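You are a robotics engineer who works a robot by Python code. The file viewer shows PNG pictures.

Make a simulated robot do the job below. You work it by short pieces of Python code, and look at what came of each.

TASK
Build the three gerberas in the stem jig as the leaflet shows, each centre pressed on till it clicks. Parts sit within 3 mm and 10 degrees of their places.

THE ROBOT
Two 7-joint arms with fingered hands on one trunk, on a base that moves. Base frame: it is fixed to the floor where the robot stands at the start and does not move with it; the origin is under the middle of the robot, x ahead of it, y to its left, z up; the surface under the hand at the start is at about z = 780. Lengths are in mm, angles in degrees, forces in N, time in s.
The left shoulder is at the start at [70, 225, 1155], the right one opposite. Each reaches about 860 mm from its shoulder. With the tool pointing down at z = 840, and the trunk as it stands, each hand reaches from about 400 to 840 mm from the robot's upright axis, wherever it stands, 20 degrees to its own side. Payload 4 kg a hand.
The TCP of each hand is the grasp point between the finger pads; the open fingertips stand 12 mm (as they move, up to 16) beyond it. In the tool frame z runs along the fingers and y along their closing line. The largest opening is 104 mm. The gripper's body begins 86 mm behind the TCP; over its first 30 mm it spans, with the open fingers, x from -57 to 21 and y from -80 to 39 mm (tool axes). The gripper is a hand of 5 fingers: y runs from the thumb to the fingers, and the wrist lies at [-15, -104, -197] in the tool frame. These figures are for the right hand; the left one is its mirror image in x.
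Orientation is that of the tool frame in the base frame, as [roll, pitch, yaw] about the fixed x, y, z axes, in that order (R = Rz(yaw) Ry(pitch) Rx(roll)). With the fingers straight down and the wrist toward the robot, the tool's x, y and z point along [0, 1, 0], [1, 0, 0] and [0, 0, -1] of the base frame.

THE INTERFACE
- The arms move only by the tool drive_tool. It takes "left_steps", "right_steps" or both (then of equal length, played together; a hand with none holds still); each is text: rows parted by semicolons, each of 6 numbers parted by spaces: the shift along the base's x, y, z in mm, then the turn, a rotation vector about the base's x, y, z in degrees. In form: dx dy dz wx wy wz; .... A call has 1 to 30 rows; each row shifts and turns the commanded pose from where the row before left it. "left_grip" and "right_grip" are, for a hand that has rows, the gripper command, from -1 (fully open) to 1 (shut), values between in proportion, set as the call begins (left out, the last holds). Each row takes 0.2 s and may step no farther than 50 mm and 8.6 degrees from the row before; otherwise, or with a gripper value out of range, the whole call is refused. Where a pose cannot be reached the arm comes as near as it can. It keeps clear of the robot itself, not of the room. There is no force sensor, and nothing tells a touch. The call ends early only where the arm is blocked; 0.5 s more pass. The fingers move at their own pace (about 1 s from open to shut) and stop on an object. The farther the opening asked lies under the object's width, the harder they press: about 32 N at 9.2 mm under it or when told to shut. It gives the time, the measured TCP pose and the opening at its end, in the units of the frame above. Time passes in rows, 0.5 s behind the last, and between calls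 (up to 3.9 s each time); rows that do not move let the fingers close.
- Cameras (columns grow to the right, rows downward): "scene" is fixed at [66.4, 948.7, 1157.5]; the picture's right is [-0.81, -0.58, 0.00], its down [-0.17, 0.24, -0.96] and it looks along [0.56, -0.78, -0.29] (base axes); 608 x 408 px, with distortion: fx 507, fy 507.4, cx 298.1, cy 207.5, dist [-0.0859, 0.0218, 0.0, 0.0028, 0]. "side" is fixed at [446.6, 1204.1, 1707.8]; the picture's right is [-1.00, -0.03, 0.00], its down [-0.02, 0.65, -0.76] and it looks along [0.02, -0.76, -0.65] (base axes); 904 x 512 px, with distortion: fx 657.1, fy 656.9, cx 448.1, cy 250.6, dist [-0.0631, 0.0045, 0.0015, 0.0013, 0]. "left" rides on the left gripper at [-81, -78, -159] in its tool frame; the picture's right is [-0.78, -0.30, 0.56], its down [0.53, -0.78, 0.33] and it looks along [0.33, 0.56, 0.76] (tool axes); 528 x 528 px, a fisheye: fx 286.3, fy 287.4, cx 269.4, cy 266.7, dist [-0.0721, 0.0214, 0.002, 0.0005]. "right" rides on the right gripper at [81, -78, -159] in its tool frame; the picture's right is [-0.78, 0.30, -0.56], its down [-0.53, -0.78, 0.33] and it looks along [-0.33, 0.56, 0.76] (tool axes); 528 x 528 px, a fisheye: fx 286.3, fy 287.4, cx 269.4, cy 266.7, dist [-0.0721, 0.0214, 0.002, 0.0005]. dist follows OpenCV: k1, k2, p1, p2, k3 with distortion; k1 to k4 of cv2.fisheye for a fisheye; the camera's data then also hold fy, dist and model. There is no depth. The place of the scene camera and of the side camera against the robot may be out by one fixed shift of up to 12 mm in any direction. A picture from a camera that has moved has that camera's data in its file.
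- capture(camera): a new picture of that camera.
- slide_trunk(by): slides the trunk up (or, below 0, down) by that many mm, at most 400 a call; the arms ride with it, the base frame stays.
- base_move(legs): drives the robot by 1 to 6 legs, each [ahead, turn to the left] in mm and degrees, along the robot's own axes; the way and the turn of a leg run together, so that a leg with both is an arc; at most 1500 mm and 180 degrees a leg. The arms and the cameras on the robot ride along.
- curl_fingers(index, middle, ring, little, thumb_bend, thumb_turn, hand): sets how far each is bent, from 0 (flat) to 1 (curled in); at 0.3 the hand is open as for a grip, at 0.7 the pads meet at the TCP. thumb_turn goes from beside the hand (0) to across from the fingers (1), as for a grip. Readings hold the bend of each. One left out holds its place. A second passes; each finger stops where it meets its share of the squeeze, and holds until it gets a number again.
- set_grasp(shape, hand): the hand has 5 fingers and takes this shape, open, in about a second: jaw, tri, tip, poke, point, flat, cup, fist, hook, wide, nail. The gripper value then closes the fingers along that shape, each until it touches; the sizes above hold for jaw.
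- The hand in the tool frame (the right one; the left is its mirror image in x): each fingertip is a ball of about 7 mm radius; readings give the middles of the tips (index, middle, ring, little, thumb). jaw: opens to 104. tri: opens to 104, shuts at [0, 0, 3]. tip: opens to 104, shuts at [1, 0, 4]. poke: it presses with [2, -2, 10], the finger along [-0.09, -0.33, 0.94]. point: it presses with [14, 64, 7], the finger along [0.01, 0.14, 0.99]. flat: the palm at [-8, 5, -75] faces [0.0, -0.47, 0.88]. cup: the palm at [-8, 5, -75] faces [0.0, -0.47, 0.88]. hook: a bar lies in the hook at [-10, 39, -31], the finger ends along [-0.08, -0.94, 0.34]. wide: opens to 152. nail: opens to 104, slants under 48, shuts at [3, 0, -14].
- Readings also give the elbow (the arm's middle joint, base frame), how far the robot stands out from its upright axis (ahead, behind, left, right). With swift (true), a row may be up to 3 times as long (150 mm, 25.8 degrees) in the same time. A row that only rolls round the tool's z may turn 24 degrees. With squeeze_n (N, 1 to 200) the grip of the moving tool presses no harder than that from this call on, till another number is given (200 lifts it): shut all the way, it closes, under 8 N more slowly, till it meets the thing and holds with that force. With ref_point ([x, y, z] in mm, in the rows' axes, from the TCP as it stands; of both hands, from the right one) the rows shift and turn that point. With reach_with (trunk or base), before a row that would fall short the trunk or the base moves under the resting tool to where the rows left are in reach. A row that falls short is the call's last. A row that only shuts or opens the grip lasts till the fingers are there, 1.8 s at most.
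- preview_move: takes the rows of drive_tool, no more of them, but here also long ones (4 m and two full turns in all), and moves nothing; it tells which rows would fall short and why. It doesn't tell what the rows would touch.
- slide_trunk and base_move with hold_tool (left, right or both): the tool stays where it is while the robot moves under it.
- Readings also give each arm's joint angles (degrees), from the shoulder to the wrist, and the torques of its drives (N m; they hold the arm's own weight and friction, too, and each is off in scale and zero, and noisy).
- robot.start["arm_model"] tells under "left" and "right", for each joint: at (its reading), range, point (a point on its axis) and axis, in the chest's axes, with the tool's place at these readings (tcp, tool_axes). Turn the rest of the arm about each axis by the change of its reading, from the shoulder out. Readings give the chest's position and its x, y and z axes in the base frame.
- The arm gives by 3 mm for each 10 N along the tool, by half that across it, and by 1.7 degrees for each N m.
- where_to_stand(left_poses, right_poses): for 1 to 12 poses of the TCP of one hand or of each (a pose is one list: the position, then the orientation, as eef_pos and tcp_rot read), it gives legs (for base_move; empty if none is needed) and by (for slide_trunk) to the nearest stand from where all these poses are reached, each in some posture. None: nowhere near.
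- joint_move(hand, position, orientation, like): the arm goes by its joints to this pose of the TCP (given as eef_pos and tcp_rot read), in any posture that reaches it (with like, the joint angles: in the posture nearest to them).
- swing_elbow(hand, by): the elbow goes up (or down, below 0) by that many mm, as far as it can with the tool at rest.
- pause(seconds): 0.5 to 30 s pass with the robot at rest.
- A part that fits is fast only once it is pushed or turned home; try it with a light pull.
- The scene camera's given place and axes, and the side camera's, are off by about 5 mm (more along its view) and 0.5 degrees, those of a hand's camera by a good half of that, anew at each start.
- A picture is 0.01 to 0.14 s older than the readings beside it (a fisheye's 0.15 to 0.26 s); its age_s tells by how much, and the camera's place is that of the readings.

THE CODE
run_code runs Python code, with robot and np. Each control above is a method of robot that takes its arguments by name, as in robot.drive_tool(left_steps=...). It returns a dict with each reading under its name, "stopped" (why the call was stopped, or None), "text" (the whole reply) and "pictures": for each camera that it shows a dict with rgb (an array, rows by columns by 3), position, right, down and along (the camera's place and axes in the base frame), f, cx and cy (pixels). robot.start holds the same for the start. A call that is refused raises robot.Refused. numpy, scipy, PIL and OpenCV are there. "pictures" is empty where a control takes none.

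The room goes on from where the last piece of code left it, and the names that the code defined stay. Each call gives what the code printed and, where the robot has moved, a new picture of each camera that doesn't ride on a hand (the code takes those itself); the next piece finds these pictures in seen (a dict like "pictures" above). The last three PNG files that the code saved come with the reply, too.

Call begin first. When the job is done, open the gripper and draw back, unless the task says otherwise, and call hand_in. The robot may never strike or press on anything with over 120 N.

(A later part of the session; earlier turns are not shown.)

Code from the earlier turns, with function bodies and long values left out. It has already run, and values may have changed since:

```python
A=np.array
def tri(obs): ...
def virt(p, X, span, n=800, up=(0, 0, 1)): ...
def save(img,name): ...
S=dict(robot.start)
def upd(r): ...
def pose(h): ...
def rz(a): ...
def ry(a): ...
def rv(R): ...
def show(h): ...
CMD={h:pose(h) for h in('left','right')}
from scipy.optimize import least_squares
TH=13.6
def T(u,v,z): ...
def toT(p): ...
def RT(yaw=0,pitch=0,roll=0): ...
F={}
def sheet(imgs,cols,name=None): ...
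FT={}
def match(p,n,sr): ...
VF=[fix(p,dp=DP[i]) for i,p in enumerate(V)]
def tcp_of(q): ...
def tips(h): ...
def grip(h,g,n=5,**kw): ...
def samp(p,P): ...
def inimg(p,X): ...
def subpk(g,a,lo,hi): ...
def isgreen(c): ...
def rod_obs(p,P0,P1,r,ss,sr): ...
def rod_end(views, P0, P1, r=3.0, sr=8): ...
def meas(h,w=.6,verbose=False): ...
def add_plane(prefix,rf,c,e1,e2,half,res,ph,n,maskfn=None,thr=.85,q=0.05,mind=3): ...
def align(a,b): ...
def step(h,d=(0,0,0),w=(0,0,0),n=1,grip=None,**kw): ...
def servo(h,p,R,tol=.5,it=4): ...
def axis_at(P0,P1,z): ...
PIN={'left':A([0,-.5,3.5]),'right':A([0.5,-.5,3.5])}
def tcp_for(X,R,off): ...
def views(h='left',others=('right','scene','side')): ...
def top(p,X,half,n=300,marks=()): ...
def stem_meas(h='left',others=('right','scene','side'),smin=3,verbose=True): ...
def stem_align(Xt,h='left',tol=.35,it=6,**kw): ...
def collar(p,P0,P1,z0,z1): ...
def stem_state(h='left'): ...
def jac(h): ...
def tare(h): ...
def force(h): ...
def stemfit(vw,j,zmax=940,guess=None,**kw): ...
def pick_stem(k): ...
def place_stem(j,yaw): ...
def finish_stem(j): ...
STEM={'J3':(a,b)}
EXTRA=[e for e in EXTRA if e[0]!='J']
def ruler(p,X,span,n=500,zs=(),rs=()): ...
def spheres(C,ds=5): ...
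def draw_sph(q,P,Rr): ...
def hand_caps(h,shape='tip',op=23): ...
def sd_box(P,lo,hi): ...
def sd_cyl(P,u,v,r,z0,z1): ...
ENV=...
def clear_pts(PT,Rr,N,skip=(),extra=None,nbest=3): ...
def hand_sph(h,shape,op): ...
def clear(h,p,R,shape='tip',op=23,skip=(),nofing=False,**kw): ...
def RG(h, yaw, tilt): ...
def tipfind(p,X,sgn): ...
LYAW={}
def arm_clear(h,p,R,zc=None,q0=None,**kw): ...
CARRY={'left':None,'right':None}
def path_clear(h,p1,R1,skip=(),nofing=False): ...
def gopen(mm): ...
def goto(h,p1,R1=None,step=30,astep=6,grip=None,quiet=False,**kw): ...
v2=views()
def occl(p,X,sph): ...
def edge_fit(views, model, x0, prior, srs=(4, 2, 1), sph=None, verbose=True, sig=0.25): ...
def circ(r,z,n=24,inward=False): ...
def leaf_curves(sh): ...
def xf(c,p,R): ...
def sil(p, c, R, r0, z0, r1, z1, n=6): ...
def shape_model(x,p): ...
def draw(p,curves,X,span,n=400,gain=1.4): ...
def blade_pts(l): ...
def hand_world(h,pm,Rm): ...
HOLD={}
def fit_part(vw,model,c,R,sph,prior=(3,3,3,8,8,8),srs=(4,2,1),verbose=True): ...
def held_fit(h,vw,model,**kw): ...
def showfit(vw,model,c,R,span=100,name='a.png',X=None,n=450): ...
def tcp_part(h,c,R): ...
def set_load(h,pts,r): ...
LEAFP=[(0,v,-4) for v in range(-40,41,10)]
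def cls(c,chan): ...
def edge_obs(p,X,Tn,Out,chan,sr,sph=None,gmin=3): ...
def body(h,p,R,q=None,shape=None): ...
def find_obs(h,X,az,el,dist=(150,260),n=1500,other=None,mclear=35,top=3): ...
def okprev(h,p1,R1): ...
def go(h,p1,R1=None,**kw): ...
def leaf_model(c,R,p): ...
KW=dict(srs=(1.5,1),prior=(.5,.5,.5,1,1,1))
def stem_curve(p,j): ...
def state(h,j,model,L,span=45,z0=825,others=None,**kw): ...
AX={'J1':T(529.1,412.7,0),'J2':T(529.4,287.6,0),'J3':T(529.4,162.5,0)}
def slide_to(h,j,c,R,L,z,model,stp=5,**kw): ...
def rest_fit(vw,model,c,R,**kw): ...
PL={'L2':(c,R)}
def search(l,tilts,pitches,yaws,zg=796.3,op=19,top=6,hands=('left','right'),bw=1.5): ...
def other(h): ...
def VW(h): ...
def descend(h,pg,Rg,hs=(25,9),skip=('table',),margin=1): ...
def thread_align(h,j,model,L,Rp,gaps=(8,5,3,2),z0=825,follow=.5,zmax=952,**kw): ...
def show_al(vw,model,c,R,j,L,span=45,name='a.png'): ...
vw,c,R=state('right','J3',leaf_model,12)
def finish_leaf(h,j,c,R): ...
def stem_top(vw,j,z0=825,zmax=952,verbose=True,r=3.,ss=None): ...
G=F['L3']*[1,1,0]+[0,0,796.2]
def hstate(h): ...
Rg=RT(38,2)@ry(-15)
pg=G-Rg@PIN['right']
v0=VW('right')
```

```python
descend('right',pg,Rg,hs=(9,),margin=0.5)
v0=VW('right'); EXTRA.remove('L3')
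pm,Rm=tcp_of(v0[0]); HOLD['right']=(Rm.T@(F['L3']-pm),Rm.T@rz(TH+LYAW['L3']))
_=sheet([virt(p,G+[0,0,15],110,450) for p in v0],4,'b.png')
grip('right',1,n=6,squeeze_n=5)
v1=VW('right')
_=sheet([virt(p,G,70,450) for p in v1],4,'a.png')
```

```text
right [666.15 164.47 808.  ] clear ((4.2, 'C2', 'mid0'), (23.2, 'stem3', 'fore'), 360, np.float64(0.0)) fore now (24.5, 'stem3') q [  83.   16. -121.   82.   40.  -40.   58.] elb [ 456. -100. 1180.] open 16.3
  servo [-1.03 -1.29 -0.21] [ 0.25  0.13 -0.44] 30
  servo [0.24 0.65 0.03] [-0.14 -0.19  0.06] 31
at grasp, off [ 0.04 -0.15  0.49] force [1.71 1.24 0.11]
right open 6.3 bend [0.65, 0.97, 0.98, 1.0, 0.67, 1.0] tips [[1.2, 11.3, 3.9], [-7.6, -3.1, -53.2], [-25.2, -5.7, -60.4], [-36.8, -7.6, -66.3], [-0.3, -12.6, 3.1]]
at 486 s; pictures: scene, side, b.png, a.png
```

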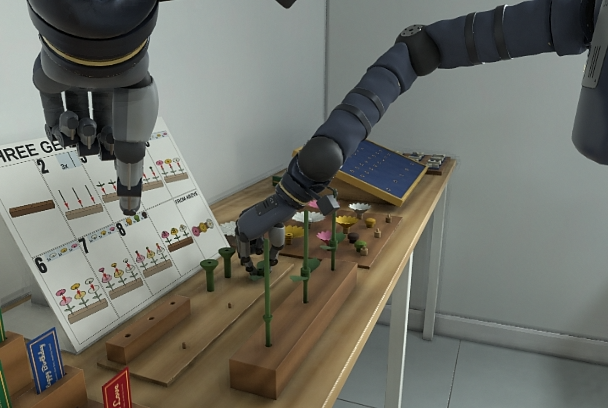

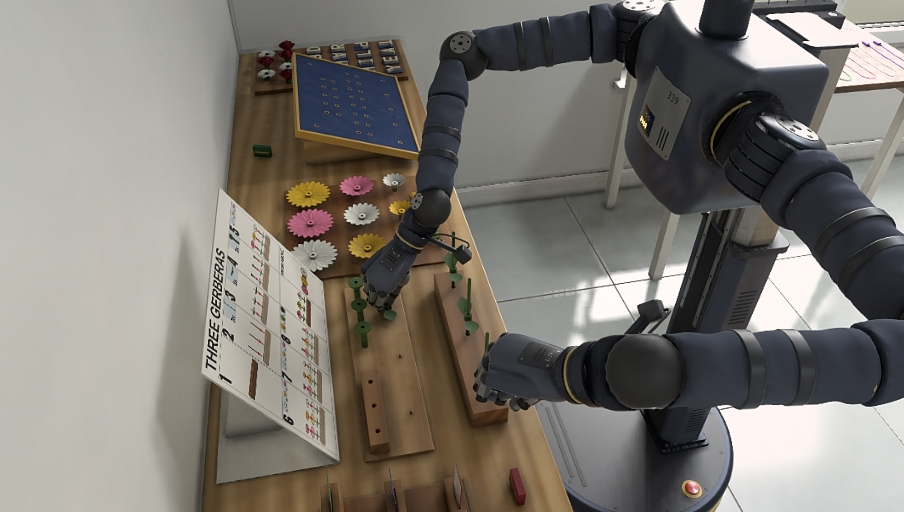

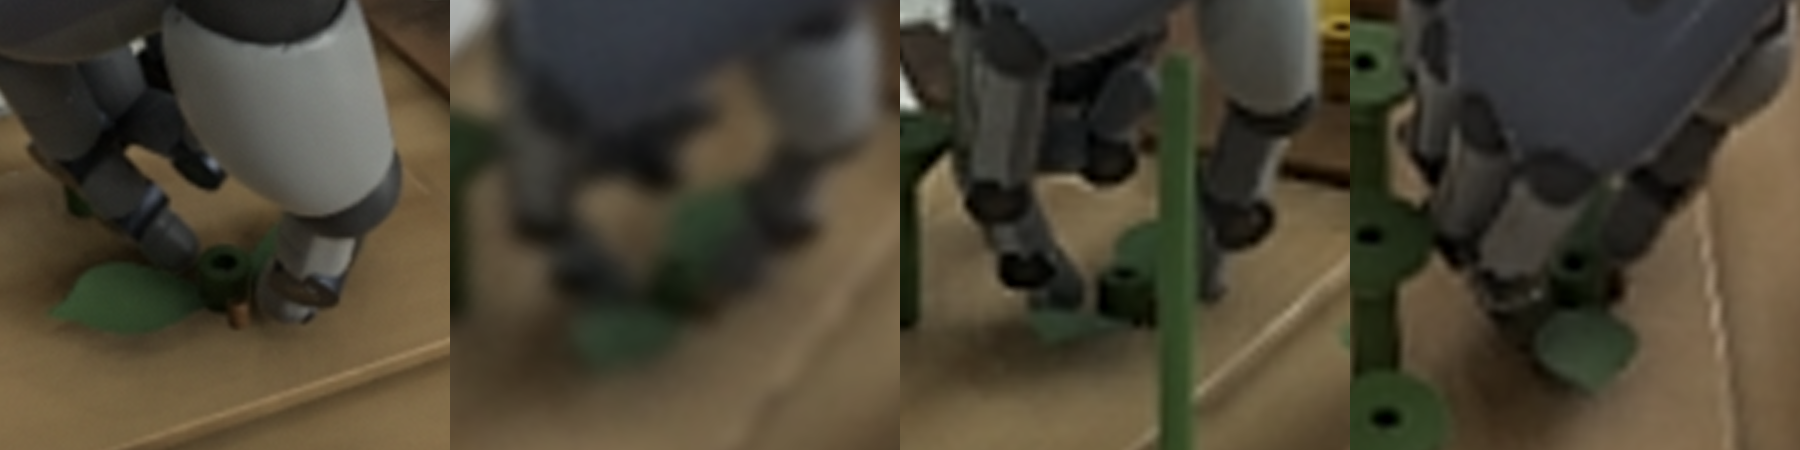

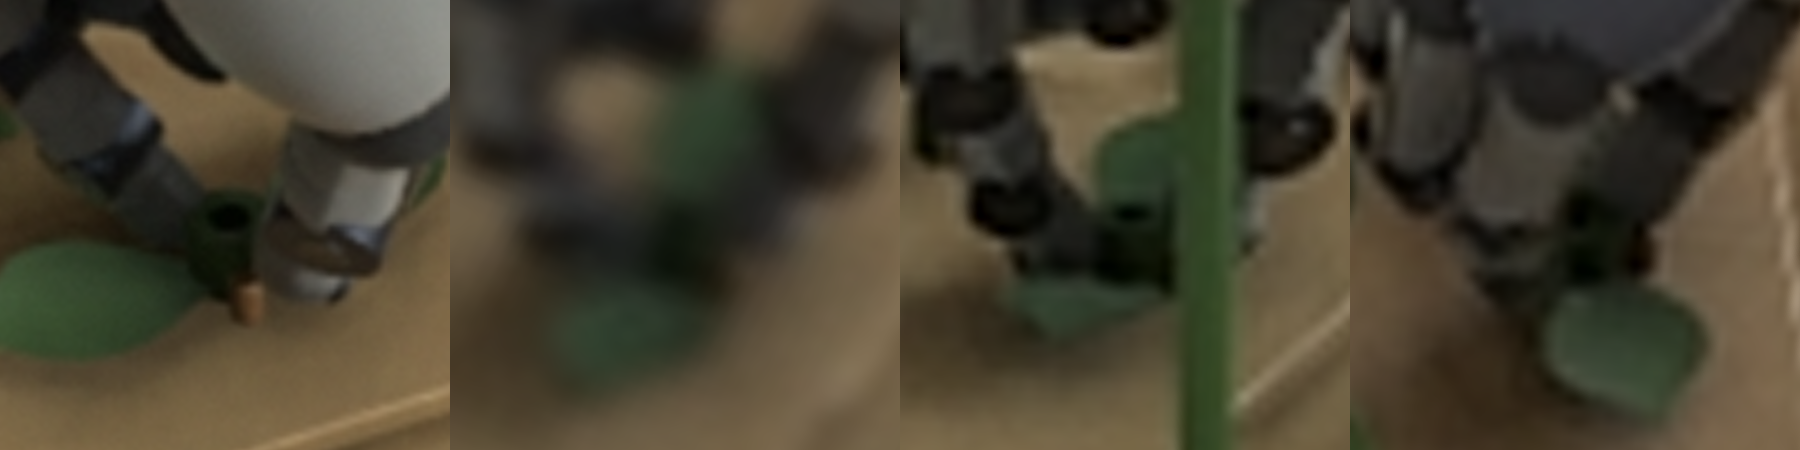

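```python
step('right',(0,0,12),n=6); step('right',(0,0,60),n=6)
vw=VW('right')
pm,Rm,c,R=held_fit('right',vw,leaf_model,srs=(4,3,1.5,1)); showfit(vw,leaf_model,c,R); print(tips('right')[[0,4]],[v.get('n') for v in vw])
F['R']=T(714.4,377,812.4+12)
for yaw in(0,10,-10):
    p,Rr_=tcp_part('right',F['R'],rz(TH+yaw)); print(yaw,clear('right',p,Rr_,op=19),arm_clear('right',p,Rr_,q0=A(S['right_joint angles'])))
```

```text
fit right[30, 4, 17] 0.17; left[45, 9, 16] 0.20; scene[37, 10] 0.25; side[42, 5, 20] 0.20; sd [0.11 0.07 0.11 0.25 0.33 0.21]
  part [663.32 162.66 869.45] rot [-0.56  1.83 10.43] in tool [ 0.66 -1.86  1.55]
[[  1.   11.    3.9]
 [  1.  -13.3   2.8]] [33, 21, None, None]
0 [(3.1, 'rack', 'idx2'), (29.1, 'table', 'idx2'), (39.1, 'stem1', 'cam1')] (array([ 64.4 , -20.  , -90.09,  33.91,  31.64, -49.08,  41.36]), np.float64(15.267596472857244), array([ 414.3 ,  105.36, 1105.55]), (38.0, 'stem2', 'fore'))
10 [(2.9, 'rack', 'idx2'), (17.7, 'stem1', 'cam1'), (29.1, 'table', 'idx2')] (array([ 64.94, -20.  , -90.26,  31.86,  38.13, -43.97,  28.43]), np.float64(7.433897532771628), array([ 415.5 ,  105.35, 1108.08]), (41.2, 'stem2', 'fore'))
-10 [(3.3, 'rack', 'idx2'), (29.1, 'table', 'idx2'), (43.4, 'leaflet0', 'idx2')] (array([ 64.09, -20.  , -90.03,  35.45,  27.85, -54.03,  52.15]), np.float64(24.52432222638378), array([ 413.59,  105.36, 1104.07]), (36.9, 'stem2', 'fore'))
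at 490 s; pictures: scene, side, a.png
```

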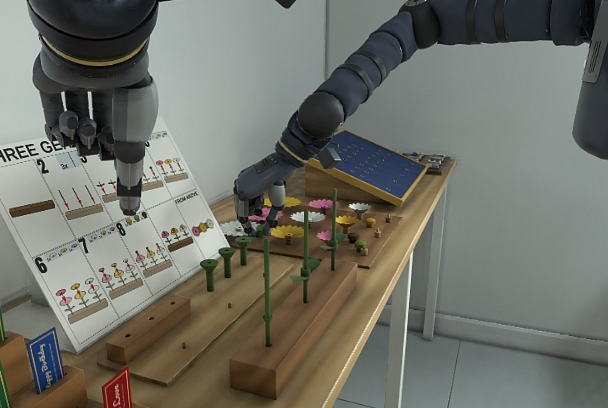

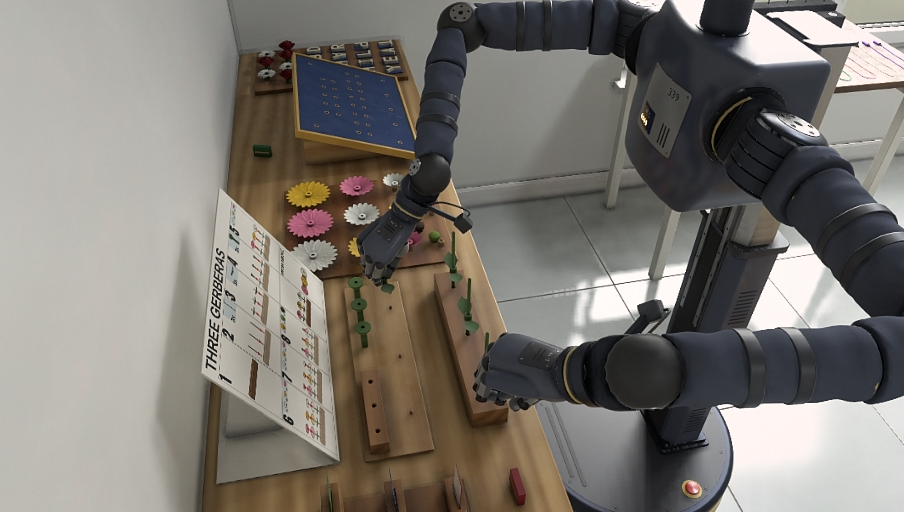

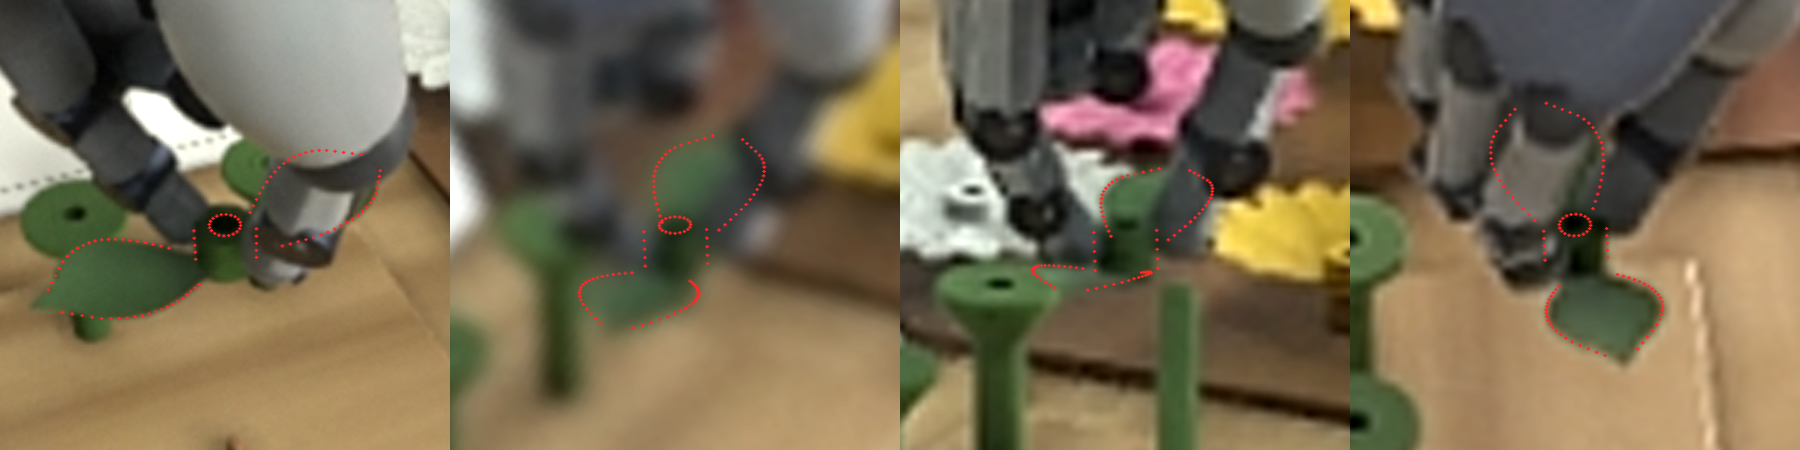

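```python
res=[]
for (u,v,z) in [(714.4,338,824.4),(714.4,377,824.4)]+[(u,v,798.3) for u in(640,675) for v in range(230,400,20)]:
    for yaw in(-10,0,10,20,30):
        X=T(u,v,z); p,Rr_=tcp_part('right',X,rz(TH+yaw)); sk=('table','rack') if z>810 else ('table',)
        c1=clear('right',p,Rr_,op=19,skip=sk,nbest=1)[0]
        lp=toT(X+A(LEAFP)@rz(TH+yaw).T); c0=clear_pts(lp,np.full(9,12.),['l']*9,skip=sk,nbest=1)[0]
        if min(c1[0],c0[0]+4)<6: continue
        best=max((clear('left',X-[0,0,2.3]-RG('left',yaw+y2,19)@PIN['left'],RG('left',yaw+y2,19),op=21,skip=sk,nbest=1)[0],y2) for y2 in(-25,-15,-5,5))
        q,e,el,fc=arm_clear('right',p,Rr_,q0=A(S['right_joint angles']))
        if e<.5: res.append((min(c1[0],best[0][0],fc[0]-5),(u,v,z),yaw,c1,c0[:2],best,fc[:2],q.round()))
for r in sorted(res,key=lambda r:-r[0])[:8]: print(r)
```

```text
(33.8, (714.4, 338, 824.4), 20, (33.8, 'stem1', 'cam1'), (27.9, 'C1'), ((42.6, 'leaflet0', 'idx2'), -15), (60.2, 'stem2'), array([  75.,  -13., -114.,   43.,   62.,  -34.,   26.]))
(32.1, (714.4, 338, 824.4), 30, (32.1, 'stem2', 'cam1'), (32.6, 'C1'), ((45.8, 'stem2', 'wrist0'), 5), (66.8, 'stem3'), array([  74.,  -10., -110.,   43.,   70.,  -30.,    7.]))
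(25.8, (714.4, 338, 824.4), 0, (25.8, 'stem1', 'cam1'), (23.6, 'C1'), ((42.8, 'leaflet1', 'rng0'), -15), (49.9, 'stem2'), array([  74.,  -19., -114.,   36.,   55.,  -46.,   48.]))
(22.8, (714.4, 377, 824.4), 30, (22.8, 'stem1', 'cam1'), (34.1, 'pin1'), ((42.6, 'leaflet0', 'idx2'), -25), (57.0, 'stem2'), array([  70.,  -19., -104.,   28.,   72.,  -32.,   -3.]))
(21.1, (714.4, 338, 824.4), 10, (21.1, 'stem1', 'cam1'), (24.7, 'C1'), ((42.8, 'leaflet1', 'rng0'), -25), (53.5, 'stem2'), array([  75.,  -15., -115.,   41.,   57.,  -40.,   39.]))
(9.0, (640, 250, 798.3), 10, (9.0, 'stem2', 'cam0'), (7.4, 'pin2'), ((14.7, 'C1', 'idx0'), -25), (15.1, 'stem3'), array([  78.,    5., -119.,   78.,   35.,  -47.,   65.]))
(6.300000000000001, (640, 370, 798.3), 10, (7.3, 'stem1', 'cam1'), (7.6, 'pin1'), ((20.4, 'rack', 'rng0'), -25), (11.3, 'stem2'), array([  74.,  -16., -118.,   54.,   45.,  -47.,   58.]))
(2.5999999999999996, (640, 250, 798.3), 20, (7.6, 'stem3', 'wrist0'), (12.6, 'pin2'), ((8.2, 'stem2', 'wrist0'), -25), (7.6, 'stem3'), array([  79.,    7., -120.,   78.,   36.,  -39.,   57.]))
at 490 s; pictures: none, as the robot has not moved
```

```python
set_load('right',LEAFP,9)
go('right',pose('right')[0]+[0,0,130],step=20)
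go('right',*tcp_part('right',T(714.4,339,990),rz(TH+20)),step=20)
go('right',*tcp_part('right',T(714.4,339,850),rz(TH+20)),step=15)
vw=VW('right'); pm,Rm,c,R=held_fit('right',vw,leaf_model,srs=(2,1),prior=(1,1,1,2,2,2))
for k,v in(('R1',452),('R2',402),('R3',352)):
    F[k]=T(714,v,812.4); FT[k]=FT['C1'][:5]+(.7,); ob=[]
    for p in vw+v2+v0+v1:
        uv=match(p,k,3)
        if uv is not None: ob.append((p,uv))
    X,e=tri(ob); F[k]=X; print(k,toT(X),len(ob),np.abs(e).max().round(2),{o[0]['cam'] for o in ob})
save(np.clip(top(vw[3],T(714,345,812.4),35,500,(7,))*1.3,0,255).astype(np.uint8),'a.png')
```

```text
right [ 666.44  162.24 1001.3 ] clear ((41.5, 'C3', 'load'), (110.0, 'stem3', 'fore'), 337, np.float64(0.0)) fore now (202.3, 'stem3') q [ 105.   22. -116.   97.   64.  -49.   46.] elb [ 441. -131. 1306.] open 10.2
right [716.93 340.77 991.1 ] clear ((121.2, 'stem3', 'thb1'), (199.6, 'stem3', 'fore'), 184, np.float64(0.0)) fore now (201.3, 'stem2') q [  92.   -6. -103.   60.   68.  -50.   26.] elb [ 466.   26. 1241.] open 10.2
right [715.16 341.1  850.2 ] clear ((24.5, 'rack', 'load'), (79.0, 'stem2', 'fore'), 181, np.float64(0.0)) fore now (75.2, 'stem3') q [ 70.  -9. -94.  47.  49. -44.  19.] elb [ 441.   44. 1126.] open 10.3
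  fit right[42, 4, 19] 0.21; left[57, 5, 16] 0.30; scene[50, 10] 0.14; side[42, 5, 0] 0.21; sd [0.09 0.06 0.1  0.23 0.22 0.15]
  part [714.84 340.55 849.57] rot [ 0.18  0.37 19.93] in tool [ 0.82 -1.96  1.65]
R1 [713.11 452.38 811.35] 8 0.54 {'left', 'side', 'right'}
R2 [713.29 402.77 811.43] 8 0.41 {'left', 'side', 'right'}
R3 [713.4  352.78 811.7 ] 8 0.36 {'left', 'side', 'right'}
at 498 s; pictures: scene, side, a.png
```

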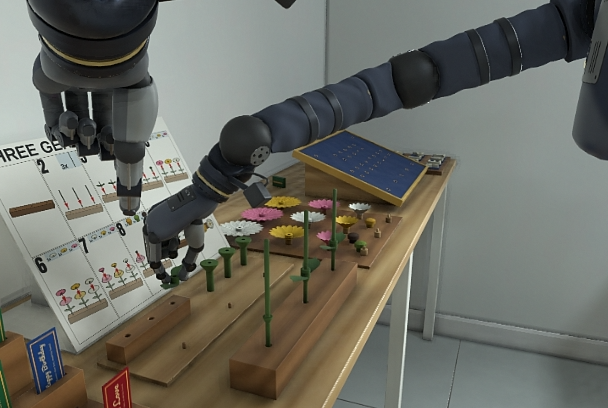

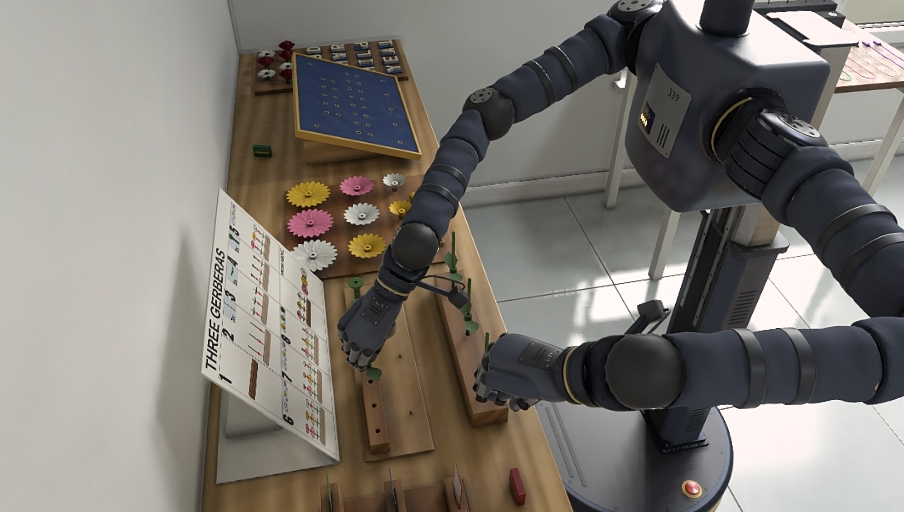

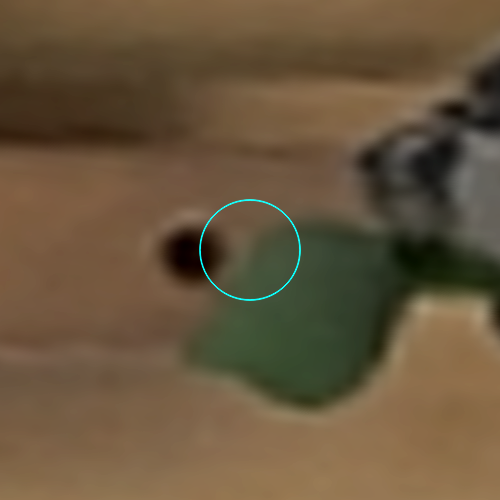

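```python
save(np.clip(top(VF[23],T(713.6,340.5,812),35,500,(7,))*1.3,0,255).astype(np.uint8),'b.png')
EXTRA+=['R1','R2']
step('right',T(713.6,341,829)-c,n=4)
vw=VW('right'); pm,Rm,c,R=held_fit('right',vw,leaf_model,**KW); tare('right')
step('right',T(713.6,341,824.1)-c,n=4); print(force('right'))
vw=VW('right'); pm,Rm,c,R=held_fit('right',vw,leaf_model,**KW)
grip('right',gopen(20),n=5); CARRY['right']=None
step('right',(0,0,15),n=4); go('right',CMD['right'][0]+[0,0,60])
vw=VW('right'); c,R=rest_fit(vw,leaf_model,c,R,srs=(3,1.5,1)); showfit(vw,leaf_model,c,R); LR=(c,R)
```

```text
fit right[42, 4, 20] 0.24; left[53, 5, 18] 0.20; scene[51, 10] 0.12; side[42, 5, 0] 0.10; sd [0.1  0.08 0.1  0.25 0.29 0.16]
  part [713.67 341.24 829.21] rot [ 0.03  0.08 19.47] in tool [ 0.77 -1.24  1.32]
[-2.38 -2.92  3.35]
  fit right[42, 3, 20] 0.22; left[57, 5, 18] 0.20; scene[52, 10] 0.16; side[42, 3, 0] 0.12; sd [0.1  0.07 0.1  0.26 0.26 0.16]
  part [713.44 340.44 823.95] rot [ 0.3  -0.3  19.59] in tool [ 0.77 -1.34  1.5 ]
right open 18.8 bend [0.61, 0.93, 0.95, 0.96, 0.63, 1.0] tips [[0.5, 16.9, 4.3], [-7.9, -2.9, -47.8], [-24.8, -6.8, -56.3], [-35.9, -8.1, -61.4], [-0.2, -18.2, 2.5]]
right [715.12 340.49 900.1 ] clear ((29.1, 'rack', 'idx2'), (93.4, 'stem3', 'fore'), 190, np.float64(0.0)) fore now (110.6, 'stem3') q [ 74.  -6. -90.  54.  49. -50.  20.] elb [ 453.   31. 1143.] open 18.8
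  fit right[84, 5, 20] 0.17; left[83, 5, 17] 0.19; scene[71, 10] 0.10; side[84, 10, 20] 0.14; sd [0.06 0.05 0.07 0.19 0.24 0.08]
  rest [713.45 340.52 823.92] rot [ 0.45 -0.19 19.75]
at 505 s; pictures: scene, side, b.png, a.png
```

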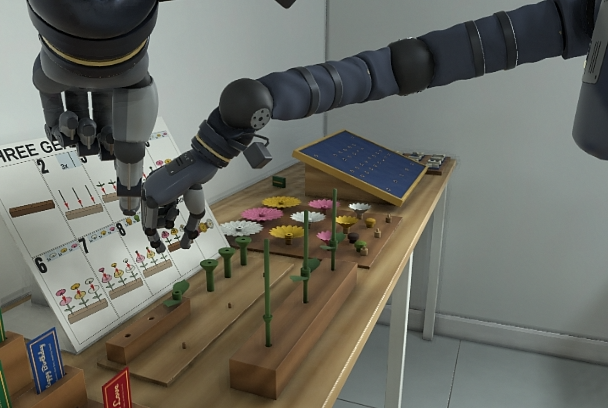

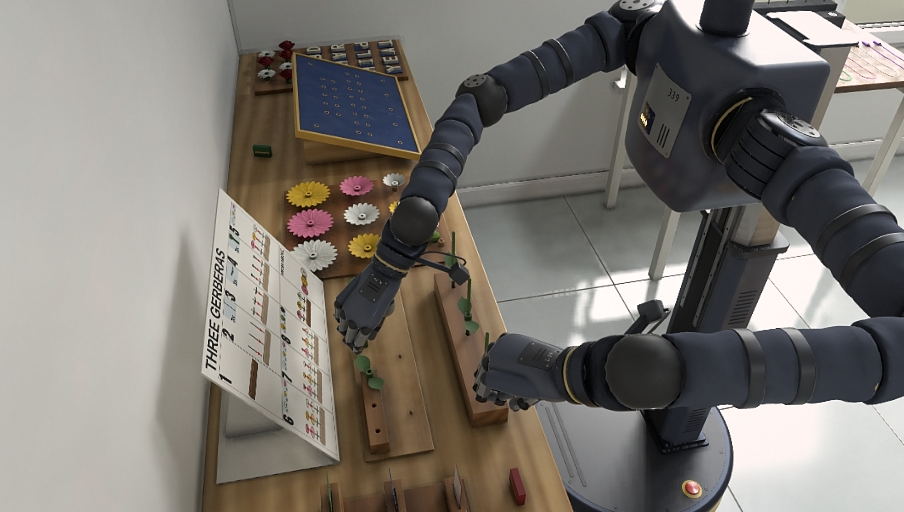

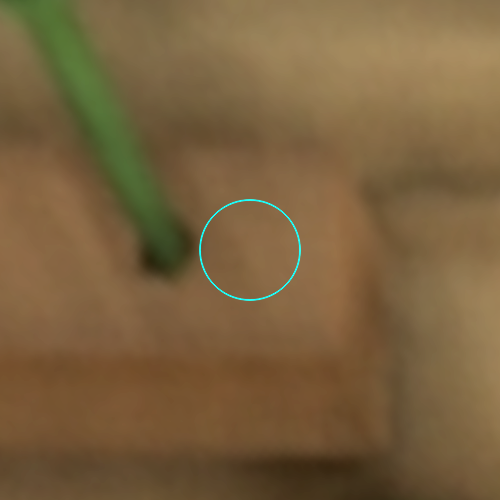

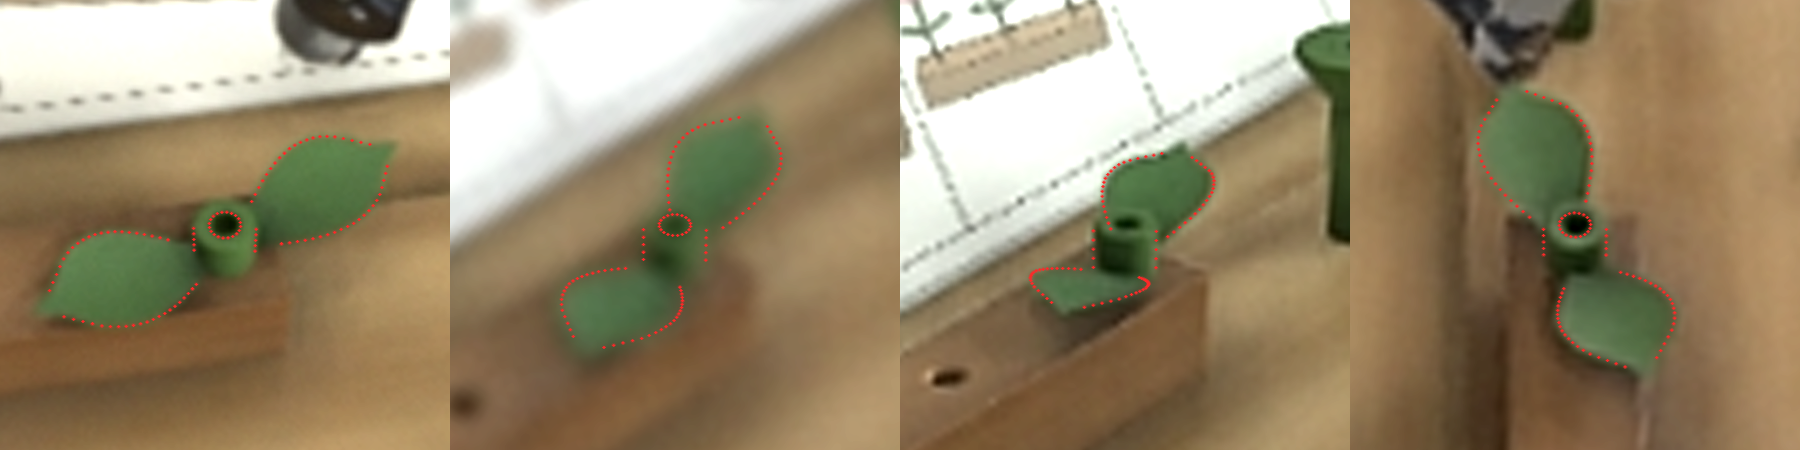

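```python
go('right',CMD['right'][0]+[0,0,110],step=20)
go('right',T(640,100,1020),RT(36,-20,0))
go('right',T(603,115,950),RT(36,-42,0),margin=20)
Rg=RG('left',19.75-18,19); PIN['left']=A([-.9,-1.8,3.5]); G=LR[0]-[0,0,2.8]; pg=G-Rg@PIN['left']
grip('left',gopen(20))
go('left',pg+[0,0,220],Rg); go('left',pg+[0,0,90],Rg)
descend('left',pg,Rg,skip=('table','rack'))
v0=VW('left'); _=sheet([virt(p,G,70,450) for p in v0],4,'b.png')
pm,Rm=tcp_of(v0[0]); HOLD['left']=(Rm.T@(LR[0]-pm),Rm.T@LR[1])
grip('left',1,n=6,squeeze_n=5)
step('left',(0,0,30),n=6)
vw=VW('left'); pm,Rm,c,R=held_fit('left',vw,leaf_model,srs=(4,3,1.5,1)); showfit(vw,leaf_model,c,R); print(tips('left')[[0,4]],[v.get('n') for v in vw])
```

```text
right [ 714.05  339.93 1011.1 ] clear ((84.9, 'stem1', 'cam1'), (136.1, 'stem3', 'fore'), 183, np.float64(0.0)) fore now (195.2, 'stem3') q [ 83.  -4. -85.  61.  56. -60.  18.] elb [ 463.   16. 1200.] open 18.8
right [ 639.44   98.3  1020.  ] clear ((114.1, 'stem3', 'thb1'), (193.0, 'stem3', 'fore'), 227, np.float64(0.0)) fore now (229.8, 'stem3') q [ 71.  52. -78. 114.  46. -42.  38.] elb [ 348. -273. 1163.] open 18.8
right [603.97 115.42 949.3 ] clear ((67.5, 'stem3', 'thb1'), (168.8, 'stem3', 'fore'), 450, np.float64(0.0)) fore now (168.3, 'stem3') q [ 29.  50. -57. 117. -10. -22.  63.] elb [ 254. -269. 1038.] open 18.8
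left open 19.1 bend [0.61, 0.93, 0.95, 0.96, 0.63, 1.0] tips [[0.3, 16.5, 4.9], [9.1, -3.7, -46.6], [24.9, -7.6, -54.7], [35.2, -8.3, -61.3], [-0.1, -18.1, 2.9]]
left [ 716.89  343.15 1042.5 ] clear ((106.4, 'cards', 'thb2'), (233.1, 'stem1', 'fore'), 229, np.float64(0.0)) fore now (236.7, 'stem1') q [ 104.   42. -112.   93.   74.  -43.   70.] elb [ 395.  632. 1294.] open 19.1
left [714.66 343.28 914.5 ] clear ((87.2, 'leaflet3', 'idx2'), (114.8, 'stem1', 'fore'), 187, np.float64(0.0)) fore now (116.3, 'stem1') q [  90.   40. -114.   89.   55.  -33.   82.] elb [ 412.  619. 1227.] open 19.1
left [715.32 342.19 848.6 ] clear ((55.2, 'leaflet1', 'idx2'), (62.2, 'stem1', 'fore'), 166, np.float64(0.0)) fore now (63.2, 'stem1') q [  81.   37. -114.   82.   47.  -28.   86.] elb [ 417.  605. 1185.] open 19.1
  servo [ 0.35 -0.6  -1.64] [0.04 0.16 0.16] 31
  servo [-0.32  0.29  0.69] [0.04 0.16 0.14] 29
left [714.99 343.82 834.8 ] clear ((47.0, 'leaflet0', 'idx2'), (51.0, 'stem1', 'fore'), 163, np.float64(0.0)) fore now (51.6, 'stem1') q [  79.   36. -113.   80.   45.  -27.   87.] elb [ 414.  604. 1176.] open 19.1
  servo [ 0.51 -1.16 -1.32] [0.04 0.16 0.15] 27
  servo [-0.39  0.35 -0.09] [ 0.04  0.15 -0.33] 27
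at grasp, off [ 0.17 -0.46  0.89] force [-0.05  0.77  0.25]
left open 4.8 bend [0.66, 0.97, 0.99, 0.99, 0.67, 1.0] tips [[-0.7, 11.4, 4.6], [8.9, -4.3, -52.9], [25.1, -6.2, -60.6], [35.8, -6.8, -65.0], [0.0, -14.4, 4.0]]
  fit left[45, 0, 14] 0.17; right[53, 5] 0.13; scene[39, 5] 0.11; side[8, 0, 0] 0.10; sd [0.07 0.06 0.07 0.18 0.23 0.15]
  part [713.97 339.94 853.74] rot [ 0.27  4.89 22.58] in tool [-1.43 -1.46  1.62]
[[ -0.7  11.4   4.6]
 [ -0.7 -13.6   3. ]] [34, 22, None, None]
at 528 s; pictures: scene, side, b.png, a.png
```

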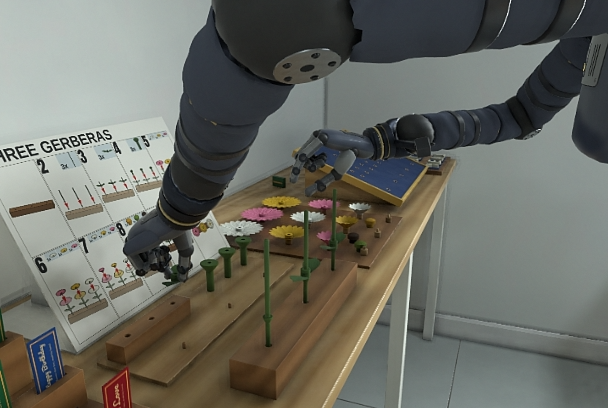

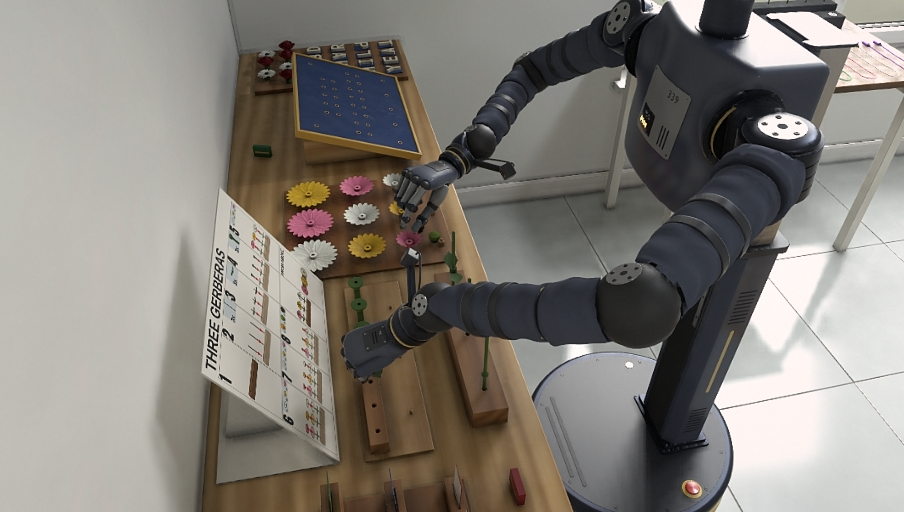

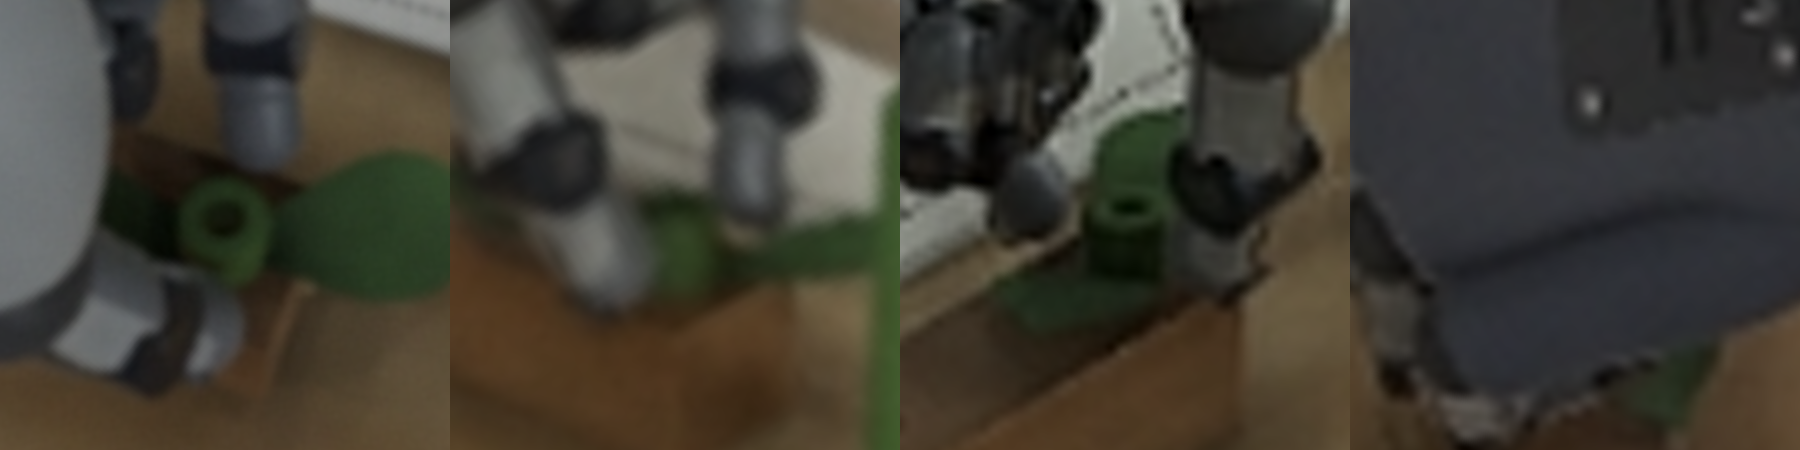

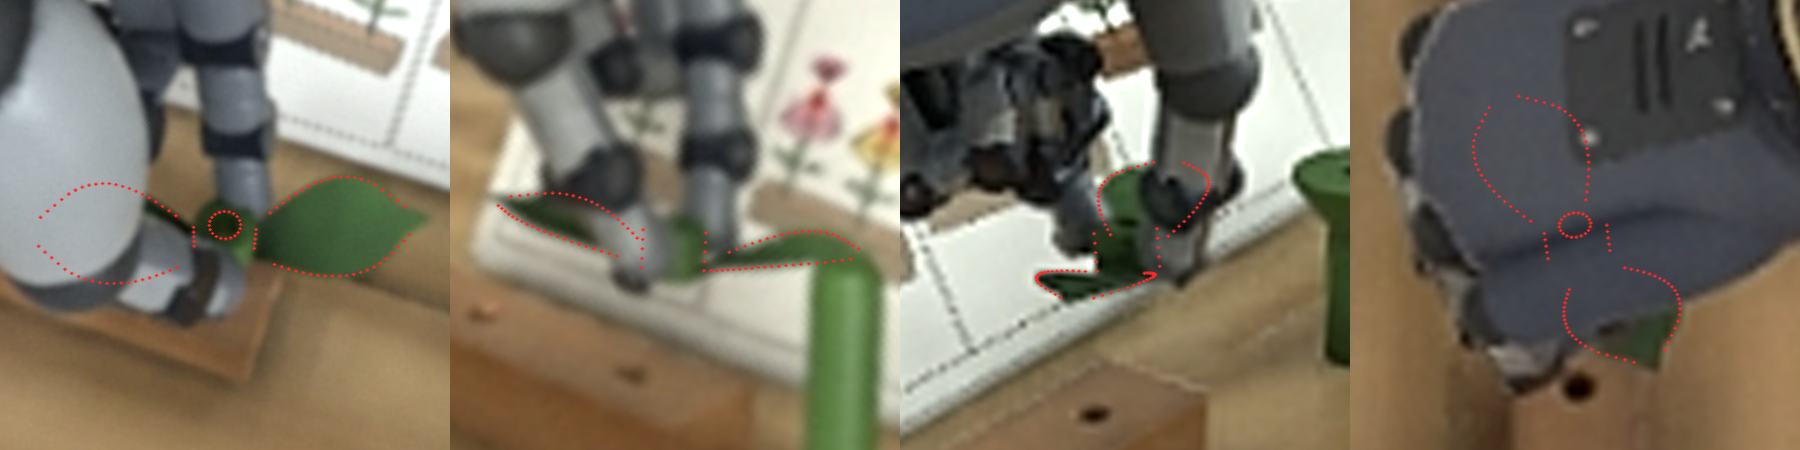

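```python
EXTRA+=['R3']
set_load('left',LEAFP,9)
go('left',pose('left')[0]+[0,0,160],step=20)
go('left',*tcp_part('left',STEM['J1'][1]+[0,0,12+45],rz(TH)),step=20)
go('right',T(606,215,950),RT(36,-42,0),margin=20)
vw=VW('left'); stem_top(vw,'J1')
go('left',*tcp_part('left',STEM['J1'][1]+[0,0,12+14],rz(TH)),step=10,skip=('stem1',))
vw,c,R,e=thread_align('left','J1',leaf_model,12,rz(TH)); show_al(vw,leaf_model,c,R,'J1',12); print(e,[v.get('n') for v in vw])
```

```text
left [ 716.39  342.35 1015.5 ] clear ((38.2, 'rack', 'load'), (92.9, 'stem1', 'fore'), 176, np.float64(0.0)) fore now (208.2, 'stem1') q [ 102.   42. -113.   94.   69.  -40.   74.] elb [ 400.  628. 1279.] open 5.7
left [ 531.09  412.07 1016.4 ] clear ((43.0, 'stem1', 'load'), (196.9, 'stem1', 'fore'), 226, np.float64(0.0)) fore now (226.8, 'stem1') q [ 105.   78. -116.  127.   75.  -34.   41.] elb [ 233.  745. 1251.] open 4.1
Traceback (most recent call last):
  File "code77", line 6, in <module>
    go('right',T(606,215,950),RT(36,-42,0),margin=20)
    ~~^^^^^^^^^^^^^^^^^^^^^^^^^^^^^^^^^^^^^^^^^^^^^^^
  File "code56", line 7, in go
    R1=CMD[h][1] if R1 is None else R1; okprev(h,p1,R1); _go(h,p1,R1,**kw)
                                                         ~~~^^^^^^^^^^^^^^
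  File "code48", line 21, in go
    if c[0][0]<margin or c[1][0]<fm or c[2]<15 or c[3]>2: raise RuntimeError('clearance %s'%(c,))
                                                          ^^^^^^^^^^^^^^^^^^^^^^^^^^^^^^^^^^^^^^^
RuntimeError: clearance ((6.9, 'stem3', 'thb0'), (91.6, 'stem3', 'fore'), 179, np.float64(0.0))
at 533 s; pictures: scene, side
```

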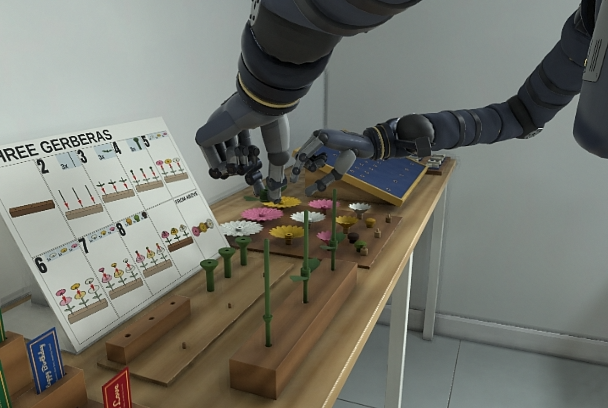

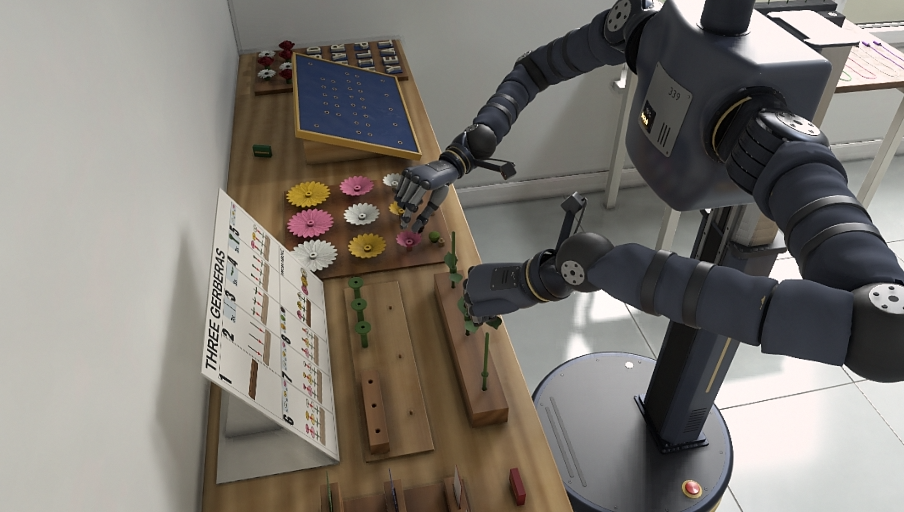

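```python
go('right',T(603,115,995),margin=20)
go('right',T(600,235,995),RT(36,-38,0),margin=20)
vw=VW('left'); stem_top(vw,'J1')
go('left',*tcp_part('left',STEM['J1'][1]+[0,0,12+14],rz(TH)),step=10,skip=('stem1',))
vw,c,R,e=thread_align('left','J1',leaf_model,12,rz(TH)); show_al(vw,leaf_model,c,R,'J1',12); print(e,[v.get('n') for v in vw])
```

```text
right [602.3  115.31 994.3 ] clear ((67.7, 'stem3', 'thb1'), (182.0, 'stem3', 'fore'), 274, np.float64(0.0)) fore now (186.6, 'stem3') q [ 35.  53. -59. 122.  -4. -26.  62.] elb [ 268. -277. 1070.] open 18.8
right [600.8  235.43 995.5 ] clear ((40.1, 'stem3', 'thb1'), (120.4, 'stem3', 'fore'), 154, np.float64(0.0)) fore now (121.1, 'stem3') q [ 44.  32. -68. 118.  -2. -46.  56.] elb [ 346. -184. 1031.] open 18.8
  stem [529.36 412.45] [529.38 412.73] | left n38 -0.02; right n23 +0.33; scene n36 +0.04; side n45 +0.14 sd [0.08 0.08]
left [531.16 412.36 985.5 ] clear ((75.8, 'stem2', 'load'), (200.7, 'stem1', 'fore'), 156, np.float64(0.0)) fore now (200.7, 'stem1') q [ 104.   77. -122.  126.   70.  -29.   43.] elb [ 239.  743. 1248.] open 5.0
  fit left[43, 1, 14] 0.16; right[39, 7] 0.24; scene[35, 5] 0.14; side[19, 0, 0] 0.15; sd [0.06 0.06 0.06 0.1  0.25 0.11]
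  part [529.39 412.57 984.32] rot [-0.31 -1.96 -1.85] in tool [-1.04 -1.14  2.04]
  stem [529.37 412.3 ] [529.34 412.53] | left n27 +0.07; right n23 +0.20; scene n30 -0.07; side n42 +0.21 sd [0.1  0.13]
  MOUTH err [ -0.46   0.03 -14.03] turn [0.26 1.95 1.85]
  fit left[43, 0, 14] 0.16; right[42, 8] 0.15; scene[33, 4] 0.16; side[17, 0, 0] 0.31; sd [0.06 0.06 0.06 0.11 0.22 0.12]
  part [529.52 413.35 978.4 ] rot [0.11 0.17 0.29] in tool [-1.3  -1.34  1.8 ]
  stem [529.32 412.51] [529.42 412.49] | left n28 +0.00; right n23 +0.21; scene n37 +0.01; side n38 +0.15 sd [0.1  0.12]
  MOUTH err [-0.06 -0.89 -8.1 ] turn [-0.1  -0.15 -0.29]
  fit left[45, 1, 14] 0.16; right[36, 7] 0.27; scene[31, 5] 0.20; side[17, 0, 0] 0.06; sd [0.06 0.06 0.08 0.15 0.3  0.12]
  part [528.88 411.65 975.1 ] rot [0.51 0.09 0.05] in tool [-1.26 -1.12  1.84]
  stem [529.35 412.5 ] [529.41 412.41] | left n26 -0.02; right n24 +0.21; scene n35 +0.02; side n38 +0.20 sd [0.1  0.13]
  MOUTH err [ 0.56  0.65 -4.8 ] turn [-0.49 -0.07 -0.05]
  fit left[42, 1, 14] 0.16; right[36, 7] 0.23; scene[27, 5] 0.17; side[17, 0, 0] 0.14; sd [0.06 0.07 0.07 0.14 0.24 0.14]
  part [529.35 411.92 973.57] rot [ 0.12 -0.25 -0.18] in tool [-1.24 -1.18  1.77]
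  stem [529.36 412.32] [529.37 412.32] | left n28 +0.05; right n25 +0.21; scene n32 -0.05; side n38 +0.24 sd [0.1  0.13]
  MOUTH err [-0.03  0.37 -3.27] turn [-0.12  0.25  0.18]
  fit left[43, 1, 14] 0.11; right[41, 6] 0.18; scene[25, 5] 0.23; side[18, 0, 0] 0.16; sd [0.06 0.06 0.07 0.13 0.24 0.13]
  part [529.49 412.   972.49] rot [ 0.06 -0.18  0.04] in tool [-1.07 -1.18  2.08]
  stem [529.3  412.43] [529.44 412.26] | left n27 +0.03; right n25 +0.16; scene n38 -0.03; side n37 +0.20 sd [0.1  0.12]
  MOUTH err [-0.08  0.25 -2.19] turn [-0.02  0.2  -0.04]
[-0.04  0.06 -2.19] [42, 22, None, None]
at 544 s; pictures: scene, side, a.png
```

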